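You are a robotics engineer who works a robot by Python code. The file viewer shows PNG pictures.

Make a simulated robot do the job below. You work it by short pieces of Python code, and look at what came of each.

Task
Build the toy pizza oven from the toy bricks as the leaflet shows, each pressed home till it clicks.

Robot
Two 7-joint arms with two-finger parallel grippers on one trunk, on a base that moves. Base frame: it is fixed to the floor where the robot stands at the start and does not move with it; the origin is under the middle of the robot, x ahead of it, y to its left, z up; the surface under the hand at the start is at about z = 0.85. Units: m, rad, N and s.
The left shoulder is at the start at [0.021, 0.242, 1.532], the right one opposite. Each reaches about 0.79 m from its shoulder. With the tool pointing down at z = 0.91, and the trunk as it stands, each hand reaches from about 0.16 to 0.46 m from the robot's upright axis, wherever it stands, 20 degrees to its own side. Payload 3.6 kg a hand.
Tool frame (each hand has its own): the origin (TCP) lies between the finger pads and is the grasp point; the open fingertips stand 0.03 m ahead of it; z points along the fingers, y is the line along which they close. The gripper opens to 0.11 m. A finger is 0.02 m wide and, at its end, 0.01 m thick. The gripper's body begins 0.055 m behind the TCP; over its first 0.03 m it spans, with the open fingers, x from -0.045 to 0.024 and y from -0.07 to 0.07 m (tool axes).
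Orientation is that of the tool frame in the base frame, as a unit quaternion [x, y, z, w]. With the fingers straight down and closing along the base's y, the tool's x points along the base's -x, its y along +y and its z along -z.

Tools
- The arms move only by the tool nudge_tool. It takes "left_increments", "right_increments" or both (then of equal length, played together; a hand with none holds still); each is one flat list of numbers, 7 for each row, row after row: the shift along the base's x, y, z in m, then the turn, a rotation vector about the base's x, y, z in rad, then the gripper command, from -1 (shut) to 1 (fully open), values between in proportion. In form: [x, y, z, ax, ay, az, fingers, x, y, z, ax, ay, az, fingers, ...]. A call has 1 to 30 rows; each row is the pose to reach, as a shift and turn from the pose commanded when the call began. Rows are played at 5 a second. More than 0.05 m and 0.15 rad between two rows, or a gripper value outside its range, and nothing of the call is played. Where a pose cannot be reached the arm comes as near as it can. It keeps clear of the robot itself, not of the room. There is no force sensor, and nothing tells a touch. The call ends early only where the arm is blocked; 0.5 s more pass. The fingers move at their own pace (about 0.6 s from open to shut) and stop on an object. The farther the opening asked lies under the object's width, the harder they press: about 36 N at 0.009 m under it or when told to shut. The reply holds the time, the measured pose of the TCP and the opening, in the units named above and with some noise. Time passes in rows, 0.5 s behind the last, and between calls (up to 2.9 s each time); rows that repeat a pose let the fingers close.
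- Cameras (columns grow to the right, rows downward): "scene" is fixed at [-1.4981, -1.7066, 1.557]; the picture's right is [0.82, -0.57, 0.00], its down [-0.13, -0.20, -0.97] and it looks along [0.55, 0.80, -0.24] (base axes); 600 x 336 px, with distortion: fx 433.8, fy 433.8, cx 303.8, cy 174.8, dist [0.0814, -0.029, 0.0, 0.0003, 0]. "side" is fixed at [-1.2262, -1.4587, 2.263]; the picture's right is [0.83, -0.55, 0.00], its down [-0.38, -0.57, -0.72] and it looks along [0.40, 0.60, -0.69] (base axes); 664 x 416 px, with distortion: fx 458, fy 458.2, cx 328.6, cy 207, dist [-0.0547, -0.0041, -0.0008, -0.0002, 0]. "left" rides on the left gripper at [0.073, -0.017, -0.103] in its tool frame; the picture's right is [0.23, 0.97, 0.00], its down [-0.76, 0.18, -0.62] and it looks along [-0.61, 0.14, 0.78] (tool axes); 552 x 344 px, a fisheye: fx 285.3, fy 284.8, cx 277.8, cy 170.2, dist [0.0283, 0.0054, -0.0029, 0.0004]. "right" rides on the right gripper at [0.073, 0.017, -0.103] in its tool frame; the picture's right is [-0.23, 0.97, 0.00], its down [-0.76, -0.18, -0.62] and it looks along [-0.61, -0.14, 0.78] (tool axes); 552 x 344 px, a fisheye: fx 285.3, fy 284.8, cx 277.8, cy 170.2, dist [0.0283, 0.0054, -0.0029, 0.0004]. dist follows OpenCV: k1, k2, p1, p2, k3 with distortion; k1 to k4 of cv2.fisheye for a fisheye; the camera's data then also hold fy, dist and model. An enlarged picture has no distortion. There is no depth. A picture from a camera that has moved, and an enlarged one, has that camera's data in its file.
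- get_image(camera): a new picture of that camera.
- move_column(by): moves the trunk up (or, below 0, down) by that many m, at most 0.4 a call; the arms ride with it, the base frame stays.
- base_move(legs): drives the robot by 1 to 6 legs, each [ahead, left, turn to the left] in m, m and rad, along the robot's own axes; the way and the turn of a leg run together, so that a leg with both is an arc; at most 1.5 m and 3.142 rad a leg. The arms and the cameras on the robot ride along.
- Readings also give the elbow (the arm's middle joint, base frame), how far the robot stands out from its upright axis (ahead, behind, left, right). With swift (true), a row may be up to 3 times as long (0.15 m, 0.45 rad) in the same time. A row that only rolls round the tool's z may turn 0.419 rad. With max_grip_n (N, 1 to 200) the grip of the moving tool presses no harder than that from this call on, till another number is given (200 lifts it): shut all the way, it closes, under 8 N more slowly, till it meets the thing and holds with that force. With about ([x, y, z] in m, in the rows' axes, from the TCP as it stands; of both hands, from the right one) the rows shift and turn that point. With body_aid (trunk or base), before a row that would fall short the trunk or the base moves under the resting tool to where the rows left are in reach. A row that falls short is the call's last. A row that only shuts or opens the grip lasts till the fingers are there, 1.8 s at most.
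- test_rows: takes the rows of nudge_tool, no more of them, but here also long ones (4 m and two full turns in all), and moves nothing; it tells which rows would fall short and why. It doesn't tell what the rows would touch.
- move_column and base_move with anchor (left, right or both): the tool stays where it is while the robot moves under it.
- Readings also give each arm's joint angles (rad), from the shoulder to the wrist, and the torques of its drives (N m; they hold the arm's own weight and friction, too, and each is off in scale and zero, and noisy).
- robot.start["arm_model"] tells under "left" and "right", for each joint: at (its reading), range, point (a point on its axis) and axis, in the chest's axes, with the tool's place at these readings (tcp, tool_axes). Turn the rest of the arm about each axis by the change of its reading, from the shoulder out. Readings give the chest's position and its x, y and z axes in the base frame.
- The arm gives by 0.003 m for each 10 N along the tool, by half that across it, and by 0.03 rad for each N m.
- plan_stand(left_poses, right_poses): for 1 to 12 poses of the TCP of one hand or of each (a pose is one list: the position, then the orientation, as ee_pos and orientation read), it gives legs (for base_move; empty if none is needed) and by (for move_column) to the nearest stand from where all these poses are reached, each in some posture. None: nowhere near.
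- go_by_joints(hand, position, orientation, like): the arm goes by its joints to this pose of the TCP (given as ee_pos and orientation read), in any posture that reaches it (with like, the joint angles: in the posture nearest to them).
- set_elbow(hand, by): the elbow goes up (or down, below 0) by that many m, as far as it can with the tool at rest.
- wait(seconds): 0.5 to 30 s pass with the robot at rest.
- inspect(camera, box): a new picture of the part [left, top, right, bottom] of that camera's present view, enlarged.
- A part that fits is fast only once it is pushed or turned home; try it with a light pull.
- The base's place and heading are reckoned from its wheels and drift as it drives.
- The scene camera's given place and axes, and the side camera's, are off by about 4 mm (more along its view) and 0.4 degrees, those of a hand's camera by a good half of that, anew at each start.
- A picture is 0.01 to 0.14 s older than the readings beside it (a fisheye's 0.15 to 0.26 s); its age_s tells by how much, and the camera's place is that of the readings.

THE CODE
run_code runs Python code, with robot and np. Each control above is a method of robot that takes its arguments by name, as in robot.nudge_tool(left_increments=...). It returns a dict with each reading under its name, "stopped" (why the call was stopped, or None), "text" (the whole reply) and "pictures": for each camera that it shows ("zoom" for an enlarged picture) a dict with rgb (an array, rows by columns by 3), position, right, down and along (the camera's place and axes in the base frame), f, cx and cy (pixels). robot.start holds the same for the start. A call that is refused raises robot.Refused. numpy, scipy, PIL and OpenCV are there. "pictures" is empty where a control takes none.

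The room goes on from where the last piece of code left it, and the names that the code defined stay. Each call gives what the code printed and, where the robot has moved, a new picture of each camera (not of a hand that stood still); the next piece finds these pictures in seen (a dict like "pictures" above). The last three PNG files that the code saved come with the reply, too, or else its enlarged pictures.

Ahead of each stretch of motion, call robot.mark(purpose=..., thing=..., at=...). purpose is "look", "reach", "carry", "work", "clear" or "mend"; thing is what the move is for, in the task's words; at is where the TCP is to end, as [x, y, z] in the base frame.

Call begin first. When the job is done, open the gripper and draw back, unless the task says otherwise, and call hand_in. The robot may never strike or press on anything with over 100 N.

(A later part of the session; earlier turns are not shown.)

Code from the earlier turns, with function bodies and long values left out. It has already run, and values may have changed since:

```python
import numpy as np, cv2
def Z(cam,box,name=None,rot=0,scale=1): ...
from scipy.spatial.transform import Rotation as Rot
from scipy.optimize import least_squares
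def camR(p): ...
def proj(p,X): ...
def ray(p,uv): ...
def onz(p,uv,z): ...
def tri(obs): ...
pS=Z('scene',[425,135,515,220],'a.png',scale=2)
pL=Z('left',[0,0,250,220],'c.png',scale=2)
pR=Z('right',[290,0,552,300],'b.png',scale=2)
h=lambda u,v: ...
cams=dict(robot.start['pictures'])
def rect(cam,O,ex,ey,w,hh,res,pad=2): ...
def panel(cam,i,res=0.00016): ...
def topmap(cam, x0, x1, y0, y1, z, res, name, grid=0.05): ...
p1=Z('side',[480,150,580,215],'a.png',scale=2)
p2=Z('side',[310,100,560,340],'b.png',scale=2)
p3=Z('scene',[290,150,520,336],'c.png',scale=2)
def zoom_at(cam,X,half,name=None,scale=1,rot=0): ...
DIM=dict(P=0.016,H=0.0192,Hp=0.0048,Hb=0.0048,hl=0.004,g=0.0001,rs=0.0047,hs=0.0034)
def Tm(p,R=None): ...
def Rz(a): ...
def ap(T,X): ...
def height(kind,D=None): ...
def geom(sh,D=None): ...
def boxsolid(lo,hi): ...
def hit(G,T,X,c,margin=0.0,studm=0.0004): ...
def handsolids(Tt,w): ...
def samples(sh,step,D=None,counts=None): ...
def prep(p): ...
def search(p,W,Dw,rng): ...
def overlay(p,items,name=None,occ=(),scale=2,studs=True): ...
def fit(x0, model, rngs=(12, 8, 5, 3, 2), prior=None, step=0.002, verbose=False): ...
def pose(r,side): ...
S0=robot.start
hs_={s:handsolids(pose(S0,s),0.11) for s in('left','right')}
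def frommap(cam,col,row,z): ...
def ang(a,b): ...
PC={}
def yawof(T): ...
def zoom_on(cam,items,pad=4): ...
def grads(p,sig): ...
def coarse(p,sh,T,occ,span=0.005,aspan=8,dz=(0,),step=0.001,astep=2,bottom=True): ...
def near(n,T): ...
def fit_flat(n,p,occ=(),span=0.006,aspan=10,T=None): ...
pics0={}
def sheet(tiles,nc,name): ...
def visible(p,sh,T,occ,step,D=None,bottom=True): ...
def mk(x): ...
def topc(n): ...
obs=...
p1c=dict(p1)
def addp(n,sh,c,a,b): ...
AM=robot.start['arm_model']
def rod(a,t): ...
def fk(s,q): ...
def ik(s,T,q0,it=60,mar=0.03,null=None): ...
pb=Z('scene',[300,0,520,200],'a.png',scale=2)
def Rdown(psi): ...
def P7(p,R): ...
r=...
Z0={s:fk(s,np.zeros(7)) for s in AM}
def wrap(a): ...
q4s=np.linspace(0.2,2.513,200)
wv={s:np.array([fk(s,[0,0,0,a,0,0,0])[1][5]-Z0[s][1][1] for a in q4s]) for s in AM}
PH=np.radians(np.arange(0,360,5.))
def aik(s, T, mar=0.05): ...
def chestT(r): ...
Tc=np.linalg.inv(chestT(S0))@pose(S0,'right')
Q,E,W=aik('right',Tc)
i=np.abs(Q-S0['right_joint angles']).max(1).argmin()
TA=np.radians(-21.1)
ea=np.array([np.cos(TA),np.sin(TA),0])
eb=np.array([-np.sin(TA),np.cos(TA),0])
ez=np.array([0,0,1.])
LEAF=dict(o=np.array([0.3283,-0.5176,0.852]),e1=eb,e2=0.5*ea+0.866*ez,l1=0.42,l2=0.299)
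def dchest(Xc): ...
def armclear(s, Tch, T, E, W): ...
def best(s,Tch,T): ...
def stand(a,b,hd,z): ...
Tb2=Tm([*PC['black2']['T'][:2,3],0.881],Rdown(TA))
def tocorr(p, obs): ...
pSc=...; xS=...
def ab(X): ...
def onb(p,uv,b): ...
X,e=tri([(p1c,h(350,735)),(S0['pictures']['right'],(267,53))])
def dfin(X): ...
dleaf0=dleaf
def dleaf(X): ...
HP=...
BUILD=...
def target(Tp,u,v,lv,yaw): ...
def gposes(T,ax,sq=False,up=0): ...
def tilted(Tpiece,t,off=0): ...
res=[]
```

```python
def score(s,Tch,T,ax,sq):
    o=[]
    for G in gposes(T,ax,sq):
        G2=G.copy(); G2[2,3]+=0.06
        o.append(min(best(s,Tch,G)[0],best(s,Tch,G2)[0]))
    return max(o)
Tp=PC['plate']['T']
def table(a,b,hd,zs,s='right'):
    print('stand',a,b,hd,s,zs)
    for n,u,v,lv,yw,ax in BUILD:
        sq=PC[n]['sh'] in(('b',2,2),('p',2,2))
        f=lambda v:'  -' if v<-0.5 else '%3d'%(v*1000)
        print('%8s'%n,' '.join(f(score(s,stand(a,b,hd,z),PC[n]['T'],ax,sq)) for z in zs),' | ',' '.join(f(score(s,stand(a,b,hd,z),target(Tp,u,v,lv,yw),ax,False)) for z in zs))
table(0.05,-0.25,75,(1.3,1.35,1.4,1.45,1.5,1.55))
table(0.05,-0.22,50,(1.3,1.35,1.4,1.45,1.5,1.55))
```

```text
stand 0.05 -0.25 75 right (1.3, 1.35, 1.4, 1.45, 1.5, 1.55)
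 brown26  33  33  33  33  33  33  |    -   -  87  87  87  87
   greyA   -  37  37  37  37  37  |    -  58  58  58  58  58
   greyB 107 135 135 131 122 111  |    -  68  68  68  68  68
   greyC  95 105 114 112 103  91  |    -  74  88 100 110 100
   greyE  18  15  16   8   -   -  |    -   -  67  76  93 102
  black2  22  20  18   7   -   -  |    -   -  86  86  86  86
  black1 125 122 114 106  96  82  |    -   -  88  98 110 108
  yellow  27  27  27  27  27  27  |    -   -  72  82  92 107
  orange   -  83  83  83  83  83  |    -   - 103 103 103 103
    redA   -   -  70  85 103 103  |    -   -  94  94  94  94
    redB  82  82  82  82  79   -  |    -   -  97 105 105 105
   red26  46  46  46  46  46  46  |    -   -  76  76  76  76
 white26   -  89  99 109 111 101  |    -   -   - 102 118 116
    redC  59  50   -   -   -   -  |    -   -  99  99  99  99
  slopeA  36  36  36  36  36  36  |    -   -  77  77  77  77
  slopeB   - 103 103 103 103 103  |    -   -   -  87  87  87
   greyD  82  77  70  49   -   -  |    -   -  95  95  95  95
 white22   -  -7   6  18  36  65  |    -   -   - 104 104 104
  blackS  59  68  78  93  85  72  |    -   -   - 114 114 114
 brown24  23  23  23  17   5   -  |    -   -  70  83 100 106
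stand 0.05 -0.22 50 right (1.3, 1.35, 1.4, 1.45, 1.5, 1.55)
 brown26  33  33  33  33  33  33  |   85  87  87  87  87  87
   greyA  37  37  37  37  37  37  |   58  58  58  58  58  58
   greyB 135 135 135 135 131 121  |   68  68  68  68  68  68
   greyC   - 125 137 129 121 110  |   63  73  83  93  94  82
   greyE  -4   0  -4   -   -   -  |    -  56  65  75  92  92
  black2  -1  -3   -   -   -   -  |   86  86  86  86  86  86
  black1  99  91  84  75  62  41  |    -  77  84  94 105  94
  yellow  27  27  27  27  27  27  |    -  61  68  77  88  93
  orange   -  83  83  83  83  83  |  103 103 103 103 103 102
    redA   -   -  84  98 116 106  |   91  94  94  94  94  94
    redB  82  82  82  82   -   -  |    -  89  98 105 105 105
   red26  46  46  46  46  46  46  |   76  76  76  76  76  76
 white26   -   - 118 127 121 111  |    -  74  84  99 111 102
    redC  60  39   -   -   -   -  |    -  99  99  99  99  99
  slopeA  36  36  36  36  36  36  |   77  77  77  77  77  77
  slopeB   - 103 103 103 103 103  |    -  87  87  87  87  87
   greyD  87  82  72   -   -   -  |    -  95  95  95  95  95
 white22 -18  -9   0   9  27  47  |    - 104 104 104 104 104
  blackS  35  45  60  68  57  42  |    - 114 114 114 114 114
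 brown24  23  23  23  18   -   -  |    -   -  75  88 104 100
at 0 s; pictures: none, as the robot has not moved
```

```python
def fixcam(p,x):
    q={k:v for k,v in p.items() if k in('position','f','cx','cy','rgb')}; R=Rot.from_rotvec(x[:3]).as_matrix()
    for k in('right','down','along'): q[k]=R@p[k]
    q['position']=p['position']+x[3:]; return q
_,xD=tocorr(p1,[(topc(n),h(*v)) for n,v in obs.items() if n!='red26'])
p2c=fixcam(p2,xD); p3c=fixcam(p3,xS)
print('leg foot',[ab(X) for X in onz(p2c,[h(628,738),h(640,748),h(646,780),h(662,791)],0)])
def ona(p,uv,a):
    d=ray(p,uv)[0]; o=p['position']; return o+d*(a-o@ea)/(d@ea)
for a in(0.23,0.24,0.25): print('leg edge',ab(ona(p3c,h(701,660),a)),ab(ona(p3c,h(725,330),a)),ab(ona(p2c,h(628,735),a)),ab(ona(p2c,h(703,440),a)))
print('wall',[ab(X) for X in onz(p2c,[h(80,420),h(300,390),h(590,343)],0)])
print('skirt',np.round(onz(p2c,[h(292,520),h(320,555),h(365,570),h(430,570),h(500,560),h(545,525),h(554,490)],0.13)[:,:2],3).tolist())
def onaxis(p,uv):
    d=ray(p,uv)[0]; o=p['position']; t=-(o[:2]@d[:2])/(d[:2]@d[:2]); X=o+t*d; return round(np.hypot(*X[:2]),3),round(X[2],3)
print('column',[onaxis(p3c,h(*v)) for v in((460,50),(481,125),(487,235),(502,262),(508,365),(519,390),(527,520),(565,570),(268,560))])
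pbc=fixcam(pb,xS); print('chest',[onaxis(pbc,h(*v)) for v in((500,485),(525,450),(545,370),(340,470),(312,400),(298,280),(310,190))])
for a,b,hd in((0.08,-0.21,51),(0.08,-0.22,60),(0.07,-0.24,65),(0.08,-0.2,70)):
    table(a,b,hd,(1.33,1.37,1.41,1.45,1.5))
```

```text
[ 0.0026  0.0005  0.0001 -0.0011  0.0016  0.0001] [ 0.2  0.4  0.1 -0.6 -0.6  0.2 -0.2 -0.7  1.1  0.2 -0.2  0.4 -0.2  0.1]
leg foot [array([ 0.2454, -0.4835,  0.    ]), array([ 0.2579, -0.5063,  0.    ]), array([ 0.2447, -0.566 ,  0.    ]), array([ 0.2626, -0.591 ,  0.    ])]
leg edge [ 0.23   -0.4965  0.3155] [ 0.23   -0.4892  0.7818] [ 0.23   -0.5047  0.0458] [ 0.23   -0.5014  0.7484]
leg edge [ 0.24   -0.4804  0.3033] [ 0.24   -0.473   0.7742] [ 0.24   -0.4895  0.0197] [ 0.24   -0.4861  0.7306]
leg edge [ 0.25   -0.4643  0.2911] [ 0.25   -0.4568  0.7666] [ 0.25   -0.4742 -0.0063] [ 0.25   -0.4708  0.7127]
wall [array([-0.5689,  0.4726,  0.    ]), array([-0.1108,  0.4597,  0.    ]), array([0.5296, 0.4641, 0.    ])]
skirt [[-0.211, 0.087], [-0.215, -0.009], [-0.168, -0.081], [-0.074, -0.144], [0.043, -0.195], [0.161, -0.177], [0.23, -0.121]]
column [(np.float64(0.051), np.float64(1.049)), (np.float64(0.086), np.float64(0.936)), (np.float64(0.101), np.float64(0.764)), (np.float64(0.125), np.float64(0.723)), (np.float64(0.141), np.float64(0.556)), (np.float64(0.16), np.float64(0.517)), (np.float64(0.182), np.float64(0.298)), (np.float64(0.244), np.float64(0.222)), (np.float64(0.228), np.float64(0.203))]
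chest [(np.float64(0.12), np.float64(1.144)), (np.float64(0.156), np.float64(1.2)), (np.float64(0.18), np.float64(1.324)), (np.float64(0.13), np.float64(1.162)), (np.float64(0.175), np.float64(1.273)), (np.float64(0.198), np.float64(1.455)), (np.float64(0.182), np.float64(1.588))]
stand 0.08 -0.21 51 right (1.33, 1.37, 1.41, 1.45, 1.5)
 brown26  33  33  33  33  33  |   64  72  84  87  87
   greyA  37  37  37  37  37  |   58  58  58  58  58
   greyB 135 135  49 135 130  |   68  68  68  68  68
   greyC 115 123 130 125 117  |   39  46  54  61  78
   greyE   8  11  10   3   -  |    -  30  38  46  62
  black2  13  13   8   -   -  |   86  86  86  86  86
  black1  92  87  81  74  63  |    -  48  56  63  75
  yellow  27  27  27  27  27  |    -  31  39  47  57
  orange   -  83  83  83  83  |    -  94 101 103 103
    redA   -   -  69  77  95  |   67  75  83  94  94
    redB  82  82  82  82  82  |    -  65  73  88  99
   red26  46  46  46  46  46  |   76  76  76  76  76
 white26   -  96 104 112 118  |    -  48  55  69  84
    redC  69  59   -   -   -  |    -  99  99  99  99
  slopeA  36  36  36  36  36  |   77  77  77  77  77
  slopeB   - 103 103 103 103  |    -   -  87  87  87
   greyD  88  84  78  67   -  |    -  95  95  95  95
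 white22 -44 -37 -29 -22  -4  |    -   - 104 104 104
  blackS  15  22  33  44  55  |    -   - 114 114 114
 brown24  23  23  23  23  12  |    -   -  52  61  77
stand 0.08 -0.22 60 right (1.33, 1.37, 1.41, 1.45, 1.5)
 brown26  33  33  33  33  33  |    -  72  84  87  87
   greyA  37  37  37  37  37  |   58  58  58  58  58
   greyB 135 135 135 135 127  |    -  68  68  68  68
   greyC 106 113 125 119 110  |   39  47  56  63  80
   greyE  12  17  18  13   -  |    -  30  37  45  62
  black2  19  21  19  12   -  |    -  86  86  86  86
  black1 103  97  92  86  75  |    -  49  56  64  76
  yellow  27  27  27  27  27  |    -   -  40  47  58
  orange   -  83  83  83  83  |    -  94 102 103 103
    redA   -   -  63  72  90  |    -  76  85  94  94
    redB  82  82  82  82  82  |    -   -  71  88  98
   red26  46  46  46  46  46  |    -  76  76  76  76
 white26   -  89  97 105 114  |    -   -  55  69  84
    redC  70  64  49   -   -  |    -   -  99  99  99
  slopeA  36  36  36  36  36  |    -  77  77  77  77
  slopeB   - 103 103 103 103  |    -   -  87  87  87
   greyD  87  84  78  69   -  |    -   -  95  95  95
 white22 -42 -34 -27 -19  -1  |    -   - 104 104 104
  blackS  23  31  41  50  64  |    -   -   - 114 114
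 brown24  23  23  23  23  14  |    -   -  50  58  75
stand 0.07 -0.24 65 right (1.33, 1.37, 1.41, 1.45, 1.5)
 brown26  33  33  33  33  33  |    -  83  87  87  87
   greyA  37  37  37  37  37  |   58  58  58  58  58
   greyB 135  39 135 134 126  |    -  68  68  68  68
   greyC  93 101 116 117 108  |   50  57  71  78  95
   greyE  14  18  18  13   -  |    -  40  48  55  72
  black2  18  21  19  11   -  |    -  86  86  86  86
  black1 109 103  98  91  80  |    -  61  69  76  88
  yellow  27  27  27  27  27  |    -   -  53  60  71
  orange   -  83  83  83  83  |    - 103 103 103 103
    redA   -   -  61  71  89  |    -  90  91  94  94
    redB  82  82  82  82  82  |    -   -  80  97 105
   red26  46  46  46  46  46  |    -  76  76  76  76
 white26   -  84  91  99 113  |    -   -  67  81  96
    redC  70  63  47   -   -  |    -   -  99  99  99
  slopeA  36  36  36  36  36  |    -  77  77  77  77
  slopeB   -  28 103 103 103  |    -   -  87  87  87
   greyD  86  84  78  69   -  |    -   -  95  95  95
 white22 -33 -25 -11  -3  14  |    -   - 104 104 104
  blackS  46  53  63  72  69  |    -   -   - 114 114
 brown24  23  23  23  23  14  |    -   -  56  64  81
stand 0.08 -0.2 70 right (1.33, 1.37, 1.41, 1.45, 1.5)
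 brown26  33  33  33  33  33  |    -   -  85  87  87
   greyA  37  37  37  37  37  |    -  58  58  58  58
   greyB 127 135 135 129 120  |    -  68  68  68  68
   greyC 124 122 116 110 101  |    -  44  52  60  76
   greyE  26  22  23  19   -  |    -   -  39  46  63
  black2  25  26  26  22   -  |    -   -  86  86  86
  black1  93 101 107 101  92  |    -   -  55  63  75
  yellow  27  27  27  27  27  |    -   -  38  46  57
  orange   -  83  83  83  83  |    -   - 101 103 103
    redA   -  59  75  83 100  |    -   -  82  94  94
    redB  82  82  82  82  78  |    -   -  74  89 100
   red26  46  46  46  46  46  |    -   -  76  76  76
 white26  96 104 111 118 109  |    -   -   -  69  83
    redC  55  50  33   -   -  |    -   -  99  99  99
  slopeA  36  36  36  36  36  |    -   -  77  77  77
  slopeB 103 103 103 103 103  |    -   -   -  87  87
   greyD  77  73  67  54   -  |    -   -   -  95  95
 white22   - -39 -31 -24  -6  |    -   -   - 104 104
  blackS   6  14  29  37  55  |    -   -   -   - 114
 brown24  23  23  21  17   8  |    -   -  54  64  80
at 0 s; pictures: none, as the robot has not moved
```

```python
rs=[robot.get_image(camera='right') for i in range(6)]
print(rs[0].keys())
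for k in('right_ee_pos','right_orientation','right_joint torques','right_gripper_width'): print(k,np.std([r[k] for r in rs],axis=0))
print(np.std([r['pictures']['right']['position'] for r in rs],axis=0),np.std([r['pictures']['right']['along'] for r in rs],axis=0))
tg=0.068*ea-0.235*eb; th=TA+np.radians(66)
V=np.array([[np.sin(th),-(1-np.cos(th))],[1-np.cos(th),np.sin(th)]])/th
leg=np.linalg.solve(V,tg[:2]-np.array([-0.0014,0.0013])); print(tg,th,leg)
robot.mark(purpose='reach',thing='brown 2x6 brick',at=[0.374,-0.623,0.887])
r=robot.base_move(legs=[[float(leg[0]),float(leg[1]),float(th)]]); print(r['text'])
```

```text
dict_keys(['stopped', 'text', 'taken', 'pictures'])
Traceback (most recent call last):
  File "code23", line 4, in <module>
    for k in('right_ee_pos','right_orientation','right_joint torques','right_gripper_width'): print(k,np.std([r[k] for r in rs],axis=0))
                                                                                                              ~^^^
KeyError: 'right_ee_pos'
at 0 s; pictures: none, as the robot has not moved
```

```python
print(rs[0]['text'],rs[0]['taken'])
print([r['pictures']['right']['position'].tolist() for r in rs],np.std([r['pictures']['right']['along'] for r in rs],axis=0))
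tg=0.068*ea-0.235*eb; th=TA+np.radians(66)
V=np.array([[np.sin(th),-(1-np.cos(th))],[1-np.cos(th),np.sin(th)]])/th
leg=np.linalg.solve(V,tg[:2]-np.array([-0.0014,0.0013])); print(tg,th,leg)
robot.mark(purpose='reach',thing='brown 2x6 brick',at=[0.374,-0.623,0.887])
r=robot.base_move(legs=[[float(leg[0]),float(leg[1]),float(th)]]); print(r['text'])
```

```text
taken 
[[0.0925, -0.6595, 1.294], [0.0925, -0.6595, 1.294], [0.0925, -0.6595, 1.294], [0.0925, -0.6595, 1.294], [0.0925, -0.6595, 1.294], [0.0925, -0.6595, 1.294]] [0.00000000e+00 2.77555756e-17 0.00000000e+00]
[-0.02115841 -0.24372386  0.        ] 0.7836528341454541 [-0.11474357 -0.22461241]
t: 2.8
left_ee_pos: [0.267, -0.0449, 1.2739]
left_orientation: [-0.385, 0.923, 0.001, -0.001]
left_gripper_width: 0.1102
left_joint angles: [1.377, 0.059, -1.583, 1.674, 1.986, -1.906, 2.231]
left_joint torques: [17.81, -0.64, 7.96, 0.76, -0.23, 0.2, -0.09]
left_elbow: [0.0527, 0.1493, 1.4708]
right_ee_pos: [0.5818, -0.6075, 1.1906]
right_orientation: [-0.384, 0.923, 0.0, -0.001]
right_gripper_width: 0.1101
right_joint angles: [-0.826, 1.016, 0.841, 1.478, 1.766, -1.78, 0.063]
right_joint torques: [-0.2, 10.0, 6.45, 2.26, -0.12, -0.05, -0.01]
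right_elbow: [0.2993, -0.6653, 1.4177]
trunk travel left (down, up): [-0.645, 0.118]
robot x, y, heading: [-0.0188, -0.2487, 0.79]
stands out: [0.407, 0.314, 0.302, 0.748]
chest position: [-0.0149, -0.2465, 1.5321]
chest axes: [[0.7043, 0.7099, -0.0034], [-0.7099, 0.7043, 0.0006], [0.0028, 0.002, 1.0]]
at 3 s; pictures: scene, right, left, side
```

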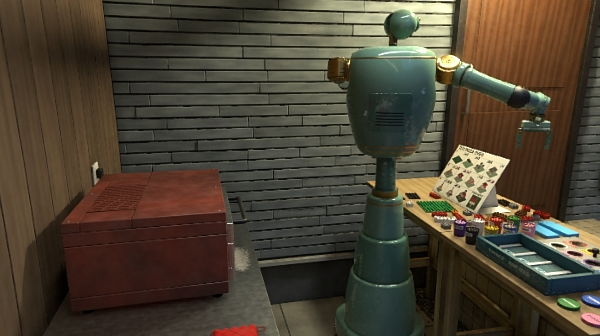

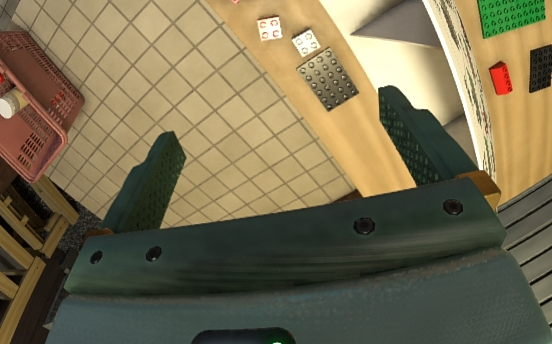

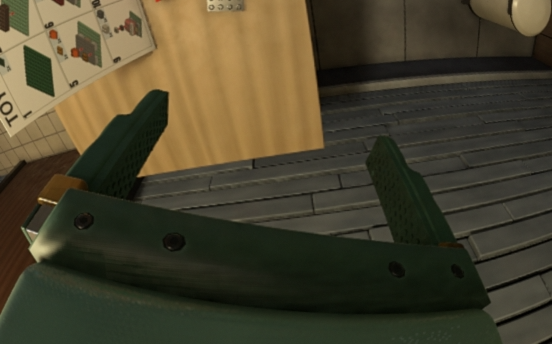

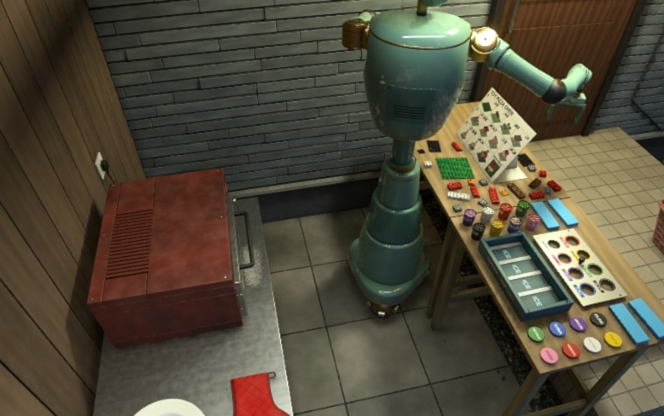

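```python
cams.update(seen); last=r
def camT(p): return Tm(p['position'],camR(p).T)
for rr,pp in((S0,S0['pictures']),(r,seen)):
    for s in('right','left'):
        X=np.linalg.inv(pose(rr,s))@camT(pp[s]); print(s,np.round(X[:3,3],4),np.round(X[:3,2],4),np.round(X[:3,0],4))
hs=handsolids(pose(r,'right'),0.11); tiles=[]; new={}
for n in('black2','greyE','red22','plate','slopeA','black1'):
    p=zoom_on('right',[(PC[n]['sh'],PC[n]['T'])],14)
    T,info=fit_flat(n,p,hs,span=0.012,aspan=6); new[n]=T
    print(n,np.round(T[:2,3],4),np.round((T-PC[n]['T'])[:2,3]*1000,1),round(np.degrees(yawof(T)-yawof(PC[n]['T'])),2),info['n'],info['good'],round(info['med'],2))
    tiles.append(np.array(overlay(p,[(PC[n]['sh'],T)],occ=hs,scale=1).resize((450,450))))
sheet(tiles,3,'a.png')
```

```text
right [ 0.075   0.0172 -0.1031] [-0.6083 -0.1416  0.781 ] [-2.260e-01  9.742e-01  5.000e-04]
left [ 0.0712 -0.017  -0.1029] [-0.6051  0.1441  0.783 ] [ 0.2269  0.9738 -0.0038]
right [ 0.0735  0.0195 -0.1027] [-0.6083 -0.1437  0.7806] [-0.2282  0.9735  0.0013]
left [ 0.0737 -0.018  -0.1025] [-0.6064  0.1406  0.7826] [0.2276 0.9738 0.0015]
black2 [ 0.6119 -0.4887] [ 4.3 -2.8] -0.32 191 156 0.2
greyE [ 0.5783 -0.5576] [ 3.5 -2.9] -1.01 93 23 0.21
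red22 [ 0.5886 -0.6149] [ 3.1 -2.9] 0.24 93 47 0.26
plate [ 0.2678 -0.3384] [ 6.1 -3.3] -0.07 278 206 0.18
slopeA [ 0.4013 -0.2218] [ 6.6 -2.4] 0.13 183 101 0.4
black1 [ 0.3094 -0.1469] [ 7.2 -2.9] -0.11 211 134 0.31
at 3 s; pictures: a.png
```

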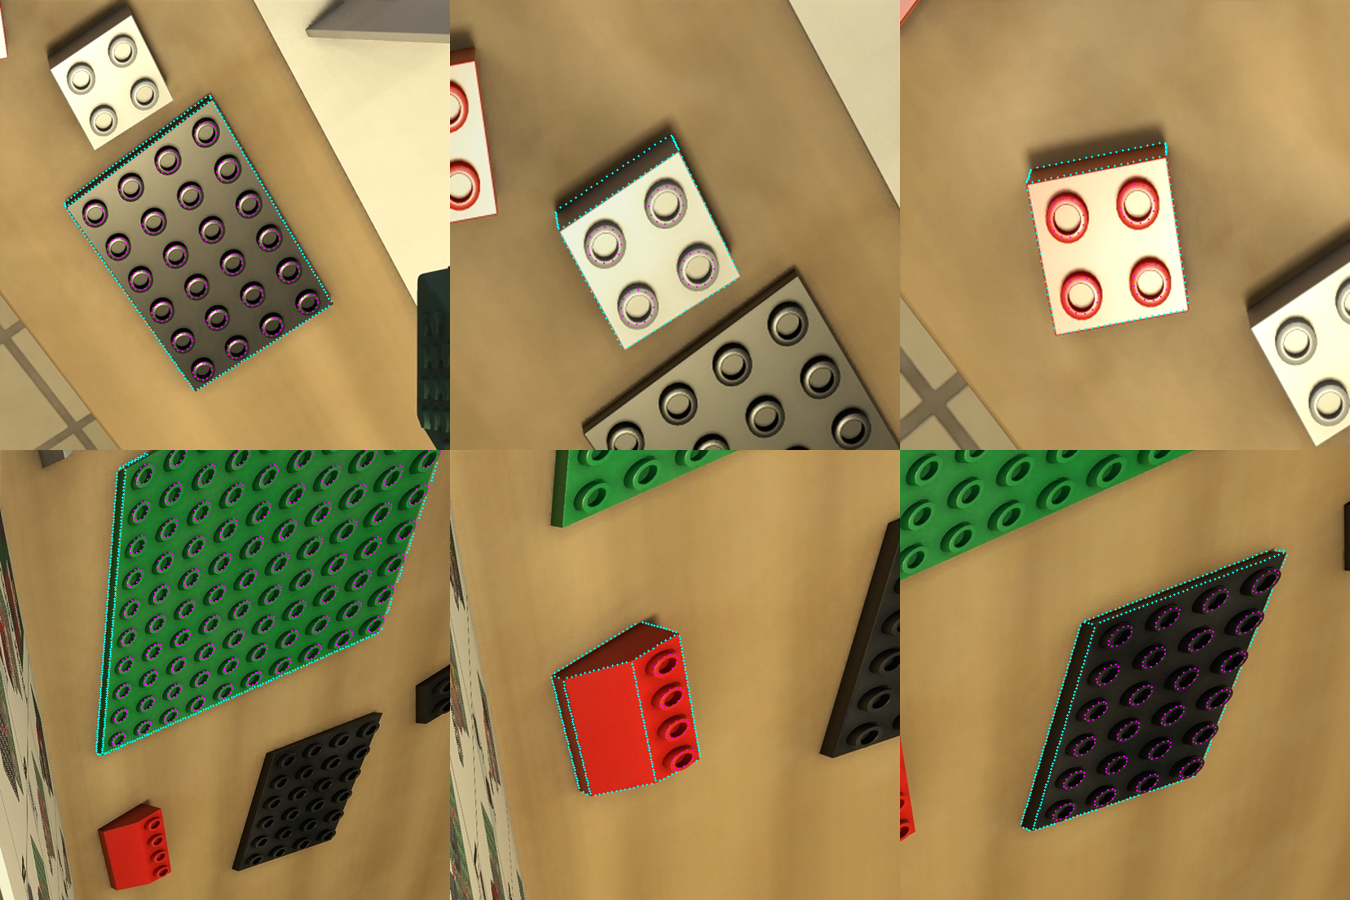

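```python
DR=np.array([0.005,-0.003,0])
for n in PC: PC[n]['T'][:3,3]+=DR
for n in('black2','greyE','red22'): PC[n]['T']=new[n]
LEAF['o']=LEAF['o']+DR
def dfin(X):
    X=X-DR; a=X@ea;b=X@eb;z=X[...,2]
    nrm=np.array([0.21,0.064]);nrm/=np.linalg.norm(nrm)
    o=np.maximum.reduce([(a-0.679)*nrm[0]+(z-0.85)*nrm[1],-(a-0.492)*0.866+(z-0.852)*0.5,0*a])
    return np.hypot(o,b+0.276)-0.002
def mount(sg):
    al=np.array([-0.6077,-0.1424*sg,0.7813]); ri=np.array([-0.2275*sg,0.9738,0.0]); al/=np.linalg.norm(al); ri-=al*(ri@al); ri/=np.linalg.norm(ri)
    return Tm([0.073,0.017*sg,-0.103],np.stack([ri,np.cross(al,ri),al],1))
MT={'right':mount(1),'left':mount(-1)}
def orth(T):
    T=T.copy(); U,_,Vt=np.linalg.svd(T[:3,:3]); T[:3,:3]=U@Vt; return T
def tool(s):
    p=robot.get_image(camera=s)['pictures'][s]; cams[s]=p
    return orth(camT(p))@np.linalg.inv(MT[s])
cmd={s:tool(s) for s in MT}; grip={'left':0.11,'right':0.11}
from scipy.interpolate import PchipInterpolator
from scipy.ndimage import gaussian_filter1d
def plan(T0,way,w0,v=0.04,wr=0.135,nmin=2,n=None,blend=0.02):
    # way: list of (pose, opening); gives a smooth list of poses and openings
    Ts=[T0]+[w[0] for w in way]; ws=[w0]+[w[1] for w in way]
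    P=[];Qs=[];Wd=[];S=[];s=0
    for i in range(len(Ts)-1):
        a,b=Ts[i],Ts[i+1]; rv=Rot.from_matrix(b[:3,:3]@a[:3,:3].T).as_rotvec()
        L=max(np.linalg.norm(b[:3,3]-a[:3,3])/v,np.linalg.norm(rv)/wr,0.05); m=max(2,int(np.ceil(L*30)))
        t=np.arange(m)/m
        P.append(a[:3,3]+t[:,None]*(b[:3,3]-a[:3,3])); Qs.append((Rot.from_rotvec(t[:,None]*rv)*Rot.from_matrix(a[:3,:3])).as_quat()); Wd.append(ws[i]+t*(ws[i+1]-ws[i]))
    P=np.vstack(P+[Ts[-1][:3,3][None]]); Qs=np.vstack(Qs+[Rot.from_matrix(Ts[-1][:3,:3]).as_quat()[None]]); Wd=np.r_[np.concatenate(Wd),ws[-1]]
    for i in range(1,len(Qs)):
        if Qs[i]@Qs[i-1]<0: Qs[i]=-Qs[i]
    sg=max(1,30*blend/v/2); k=int(4*sg)+1
    def sm(A):
        A2=np.concatenate([2*A[0]-A[k:0:-1],A,2*A[-1]-A[-2:-k-2:-1]]) if len(A)>k+1 else None
        return A if A2 is None else gaussian_filter1d(A2,sg,axis=0)[k:-k]
    P=sm(P);Qs=sm(Qs); Ltot=(len(P)-1)/30
    if n is None: n=max(nmin,int(np.ceil(Ltot+1.6)))
    t=np.linspace(0,1,2001); ra=min(0.5,1.6/n); vel=np.clip(np.minimum(t,1-t)/ra,0,1); u=np.cumsum(vel); u=(u-u[0])/(u[-1]-u[0])
    u=np.interp(np.arange(1,n+1)/n,t,u)*(len(P)-1); ix=np.arange(len(P))
    f=lambda A:np.stack([np.interp(u,ix,A[:,k]) for k in range(A.shape[1])],1)
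    return [Tm(p,Rot.from_quat(q).as_matrix()) for p,q in zip(f(P),f(Qs))],np.interp(u,ix,Wd)
def rows(T0,Ts,ws):
    return [float(x) for T,w in zip(Ts,ws) for x in np.r_[T[:3,3]-T0[:3,3],Rot.from_matrix(T[:3,:3]@T0[:3,:3].T).as_rotvec(),np.clip(2*w/0.11-1,-1,1)]]
LOG=[]
def play(show=True,**kw):
    global last
    opt={k:kw.pop(k) for k in list(kw) if k not in MT}
    N=len(next(iter(kw.values()))[0])
    for i in range(0,N,30):
        a={s+'_increments':rows(cmd[s],Ts[i:i+30],ws[i:i+30]) for s,(Ts,ws) in kw.items()}
        r=robot.nudge_tool(**a,**opt); last=r
        for s,(Ts,ws) in kw.items(): cmd[s]=Ts[i:i+30][-1].copy(); grip[s]=ws[i:i+30][-1]
        if r['stopped']: print('STOPPED',r['text']); break
    for s in kw:
        T=tool(s); LOG.append((s,cmd[s].copy(),T,pose(r,s),r))
        if show: print(s,'t',r['t'],'pos',np.round(T[:3,3],4),'err mm',np.round((T-cmd[s])[:3,3]*1000,1),'mrad',np.round(Rot.from_matrix(T[:3,:3]@cmd[s][:3,:3].T).as_rotvec()*1000,1),'w',r[s+'_gripper_width'],'q',r[s+'_joint angles'],'tau',r[s+'_joint torques'],'elbow',ab(r[s+'_elbow']),'chest z',r['chest position'][2])
    return r
def test(**kw):
    a={}
    for s,(Ts,ws) in kw.items():
        i=np.unique(np.round(np.linspace(0,len(Ts)-1,min(30,len(Ts)))).astype(int)); a[s+'_increments']=rows(cmd[s],[Ts[k] for k in i],[ws[k] for k in i])
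    r=robot.test_rows(**a); print(r['text']); return r
def Pd(x,y,z,psi): return Tm([x,y,z],Rdown(psi))
def AB(a,b,z): return a*ea+b*eb+z*ez
# left view pose
C=AB(0.13,0.17,1.04); Tg=AB(0.37,-0.21,0.895); d=(Tg-C)/np.linalg.norm(Tg-C)
dl=MT['left'][:3,:3]@np.array([0,-0.15,1]); dl/=np.linalg.norm(dl)
def RL(x): return Rz(x[0])@Rot.from_rotvec([0,-x[1],0]).as_matrix()@Rdown(np.pi)
sol=least_squares(lambda x:RL(x)@dl-d,[-1.3,0.7]); R=RL(sol.x); TLv=Tm(C-R@MT['left'][:3,3],R); print(np.degrees(sol.x),ab(TLv[:3,3]),ab(ap(TLv,[0,0,0.03])),ab(ap(TLv,[0,0,-0.19])))
print(best('left',chestT(last),TLv))
B=PC['brown26']['T']; psi=yawof(B)
way=[(Tm(AB(0.68,-0.46,1.17),Rdown(psi-0.2)),0.08),(Tm(AB(0.59,-0.455,1.06),Rdown(psi)),0.06),(Pd(*B[:2,3],0.925,psi),0.048)]
pr=plan(cmd['right'],way,0.11,blend=0.05); pl=plan(cmd['left'],[(TLv,0.11)],0.11); n=max(len(pr[0]),len(pl[0])); print(len(pr[0]),len(pl[0]))
pr=plan(cmd['right'],way,0.11,blend=0.05,n=n); pl=plan(cmd['left'],[(TLv,0.11)],0.11,n=n)
print([round(float(dleaf(np.vstack([ap(T,HP),ap(T,[[0,.065,.03],[0,-.065,.03]])])).min()),3) for T in pr[0]])
test(right=pr,left=pl);
```

```text
[-85.73186952  42.56789996] [0.1982 0.0657 1.0135] [0.2069 0.0474 0.9914] [0.1432 0.1819 1.1535]
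(np.float64(0.06577123617304345), array([ 0.93807703,  0.18611569, -1.87149603,  0.946725  , -1.26981076,
        1.08874653,  0.93875543]), array([-0.0216802 ,  0.13383163,  1.34007753]))
12 19
[0.062, 0.051, 0.042, 0.047, 0.063, 0.081, 0.093, 0.092, 0.076, 0.066, 0.054, 0.038, 0.034, 0.031, 0.03, 0.032, 0.037, 0.034, 0.034]
every row is in reach
at 3 s; pictures: scene, side
```

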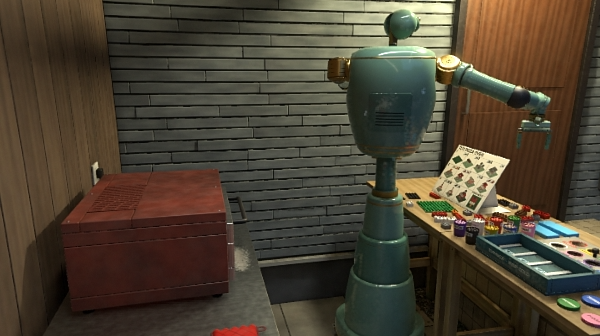

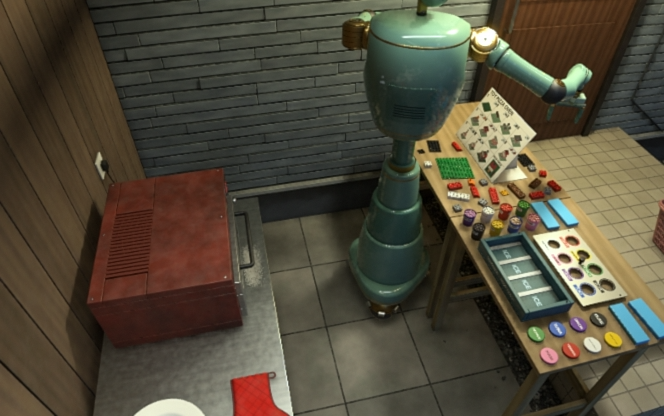

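```python
C=AB(0.105,0.205,1.055); d=(Tg-C)/np.linalg.norm(Tg-C)
sol=least_squares(lambda x:RL(x)@dl-d,[-1.3,0.7]); R=RL(sol.x); TLv=Tm(C-R@MT['left'][:3,3],R)
pl=plan(cmd['left'],[(TLv,0.11)],0.11,n=19)
t=test(right=pr,left=pl)
if 'every row' in t['text']:
    robot.mark(purpose='reach',thing='brown 2x6 brick',at=[float(B[0,3]),float(B[1,3]),0.887])
    r=play(right=pr,left=pl)
    hs=handsolids(tool('right'),grip['right'])
    p=zoom_on('right',[(PC['brown26']['sh'],B)],14); T,info=fit_flat('brown26',p,hs,span=0.006,aspan=4); print(T[:2,3],(T-B)[:2,3],np.degrees(yawof(T)-yawof(B)),info)
    overlay(p,[(PC['brown26']['sh'],T)],'a.png',hs)
```

```text
every row is in reach
right t 7.6 pos [ 0.3789 -0.6258  0.9263] err mm [0.3 0.  1.3] mrad [-2.4  0.9  3.6] w 0.0482 q [-0.559, 0.257, 0.768, 1.278, 0.99, -1.286, -1.129] tau [-4.0, 7.56, 3.4, 4.07, -0.11, -0.08, 0.03] elbow [ 0.3391 -0.4861  1.2722] chest z 1.533
left t 7.6 pos [0.1969 0.0327 1.0291] err mm [-1.5  0.9  0.8] mrad [-2.5 -0.9 -0.9] w 0.1102 q [0.693, 0.257, -1.213, 0.962, 2.04, -1.518, -1.412] tau [16.98, 0.72, 4.51, 3.41, 0.61, 0.19, 0.02] elbow [-0.106   0.0874  1.3009] chest z 1.533
[ 0.37438776 -0.62633589] [-0.00419124 -0.00051276] -0.42373878120069985 {'n': 155, 'good': 104, 'med': 0.3656845772813346, 'sd': array([1.89451691e-05, 2.11677126e-05, 6.03054969e-04])}
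at 8 s; pictures: scene, right, left, side, a.png
```

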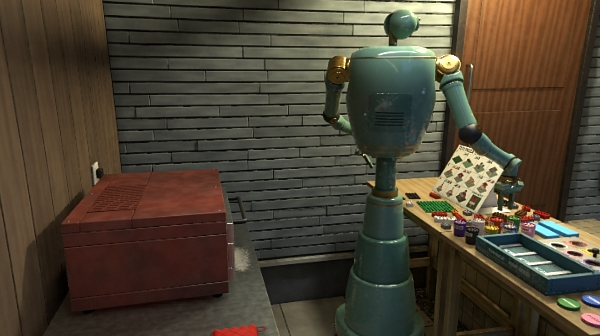

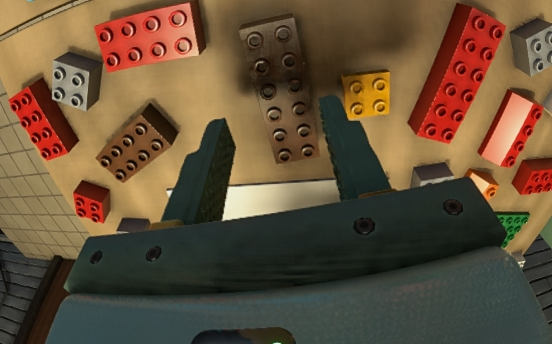

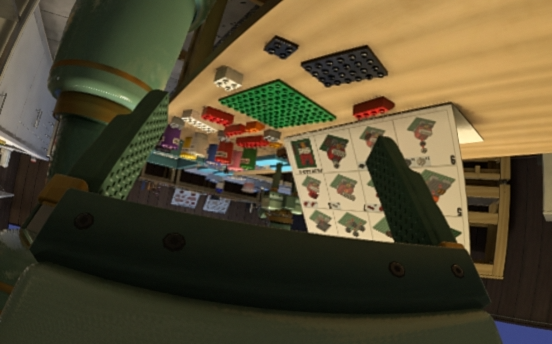

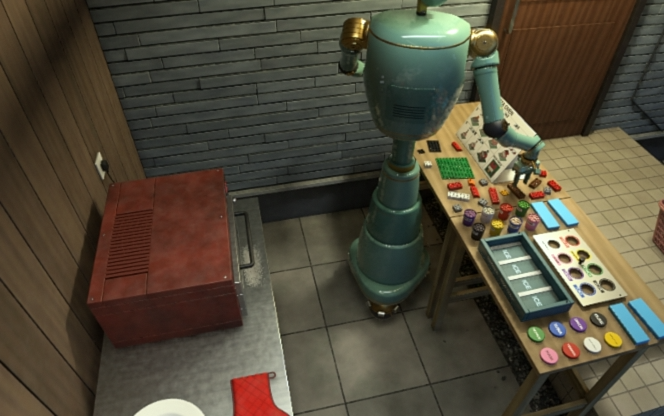

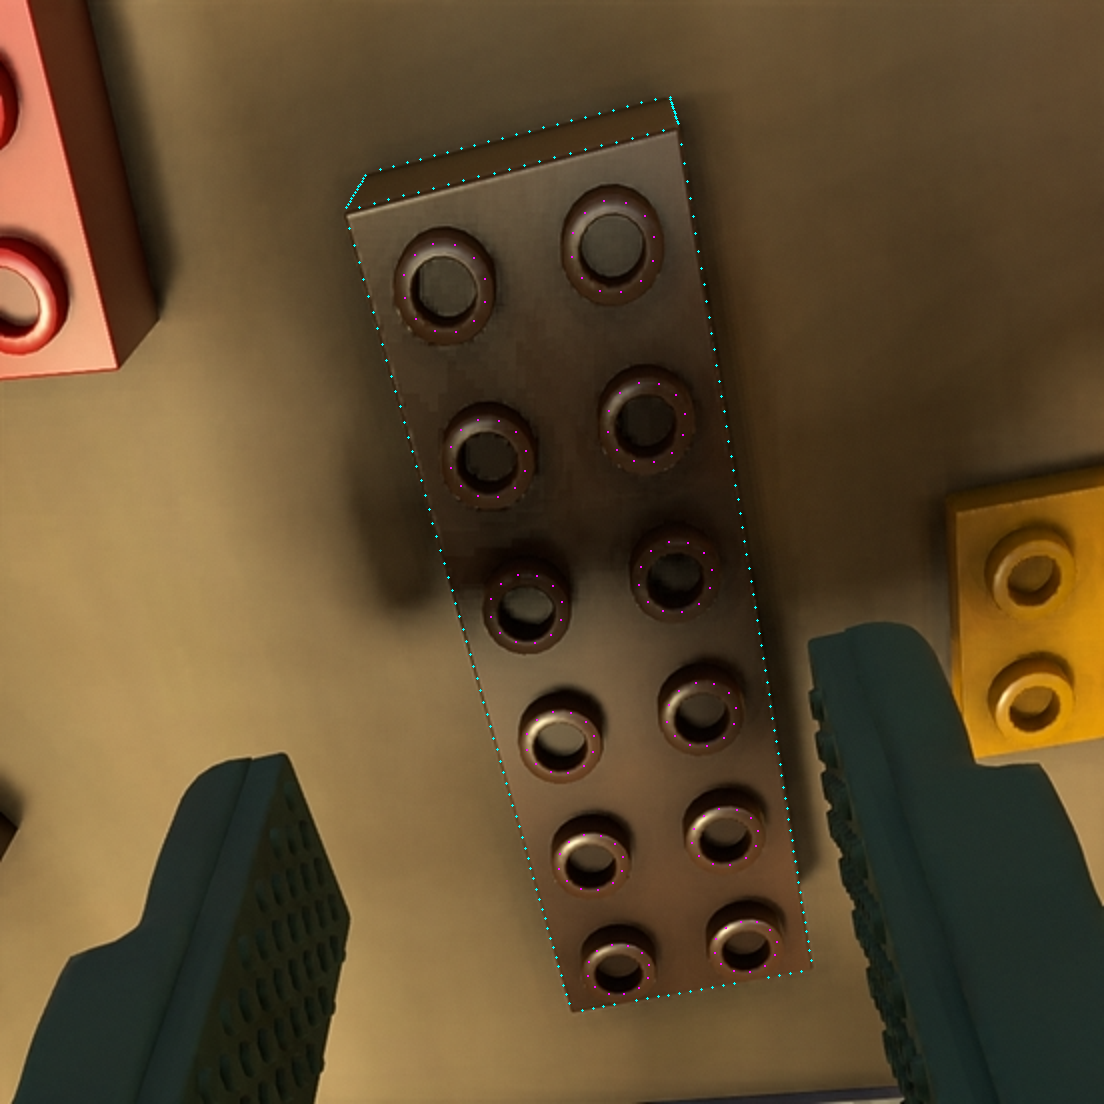

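```python
def fit6(p,sh,T,occ,rngs=(5,3,2),sig=(.003,.003,.003,.02,.02,.05),bottom=True):
    f=lambda x:Tm(T[:3,3]+x[:3],Rot.from_rotvec(x[3:]).as_matrix()@T[:3,:3])
    x,info=fit(np.zeros(6),lambda x:[(p,sh,f(x),occ,None,bottom)],rngs,prior=lambda x:x/np.array(sig))
    return f(x),info
KEYS=['P','H','Hp','hl','g']
def extract(p,n,T,occ,view,sh=None):
    sh=sh or PC[n]['sh']; T,info=fit6(p,sh,T,occ); vis,X,Dv=visible(p,sh,T,occ,0.002)
    q,nn,w=search(p,ap(T,X[vis]),Dv[vis]@T[:3,:3].T,2); g=w>0.3; dX=[]
    for k in KEYS:
        D=dict(DIM); D[k]+=1e-4
        if k=='Hp': D['Hb']+=1e-4
        dX.append((samples(sh,0.002,D)[0]-X)[vis][g]/1e-4)
    return dict(p={k:p[k] for k in('position','right','down','along','f','cx','cy')},n=n,view=view,X=X[vis][g],dX=np.array(dX),q=q[g],nn=nn[g],w=w[g],D=np.array([DIM[k] for k in KEYS]),T=T)
OBS=[]
for n in ['black1','white22','redA','orange','slopeB','greyA','greyB','red26','yellow','brown26','redB','greyD','slopeA','plate','brown24','white26']:
    T=PC[n]['T'].copy(); T[:3,3]-=DR
    OBS.append(extract(pics0[n],n,T,hs_['right'],0))
tiles=[]
for n in ['brown26','redB','greyD','redC','brown24','red22','yellow','red26','slopeB','greyB']:
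    p=zoom_on('right',[(PC[n]['sh'],PC[n]['T'])],14); T,info=fit_flat(n,p,hs,span=0.006,aspan=4)
    print(n,np.round((T-PC[n]['T'])[:2,3]*1000,1),round(np.degrees(yawof(T)-yawof(PC[n]['T'])),2),info['n'],info['good'],round(info['med'],2))
    o=extract(p,n,T,hs+near(n,T),2); OBS.append(o); tiles.append(np.array(overlay(p,[(PC[n]['sh'],o['T'])],occ=hs,scale=1).resize((330,330))))
sheet(tiles,4,'a.png')
pf1=Z('right',[195,105,245,175],'b.png',scale=2); pf2=Z('right',[305,85,355,155],'c.png',scale=2)
```

```text
brown26 [-4.2 -0.5] -0.4 155 104 0.3
redB [-4.4 -0.7] -0.11 125 92 0.27
greyD [-4.3 -1.5] -0.22 105 76 0.21
redC [-5.6 -2.2] -0.59 114 66 0.4
brown24 [-4.  -1.3] -0.51 157 78 0.34
red22 [-2.5 -2. ] -0.68 105 66 0.21
yellow [-4.2 -0.1] -0.31 72 40 0.24
red26 [-3.8 -0.1] -0.22 172 147 0.42
slopeB [-2.8 -0.1] 0.17 153 68 0.4
greyB [-3.3 -0.2] -0.6 105 56 0.17
at 8 s; pictures: a.png, b.png, c.png
```

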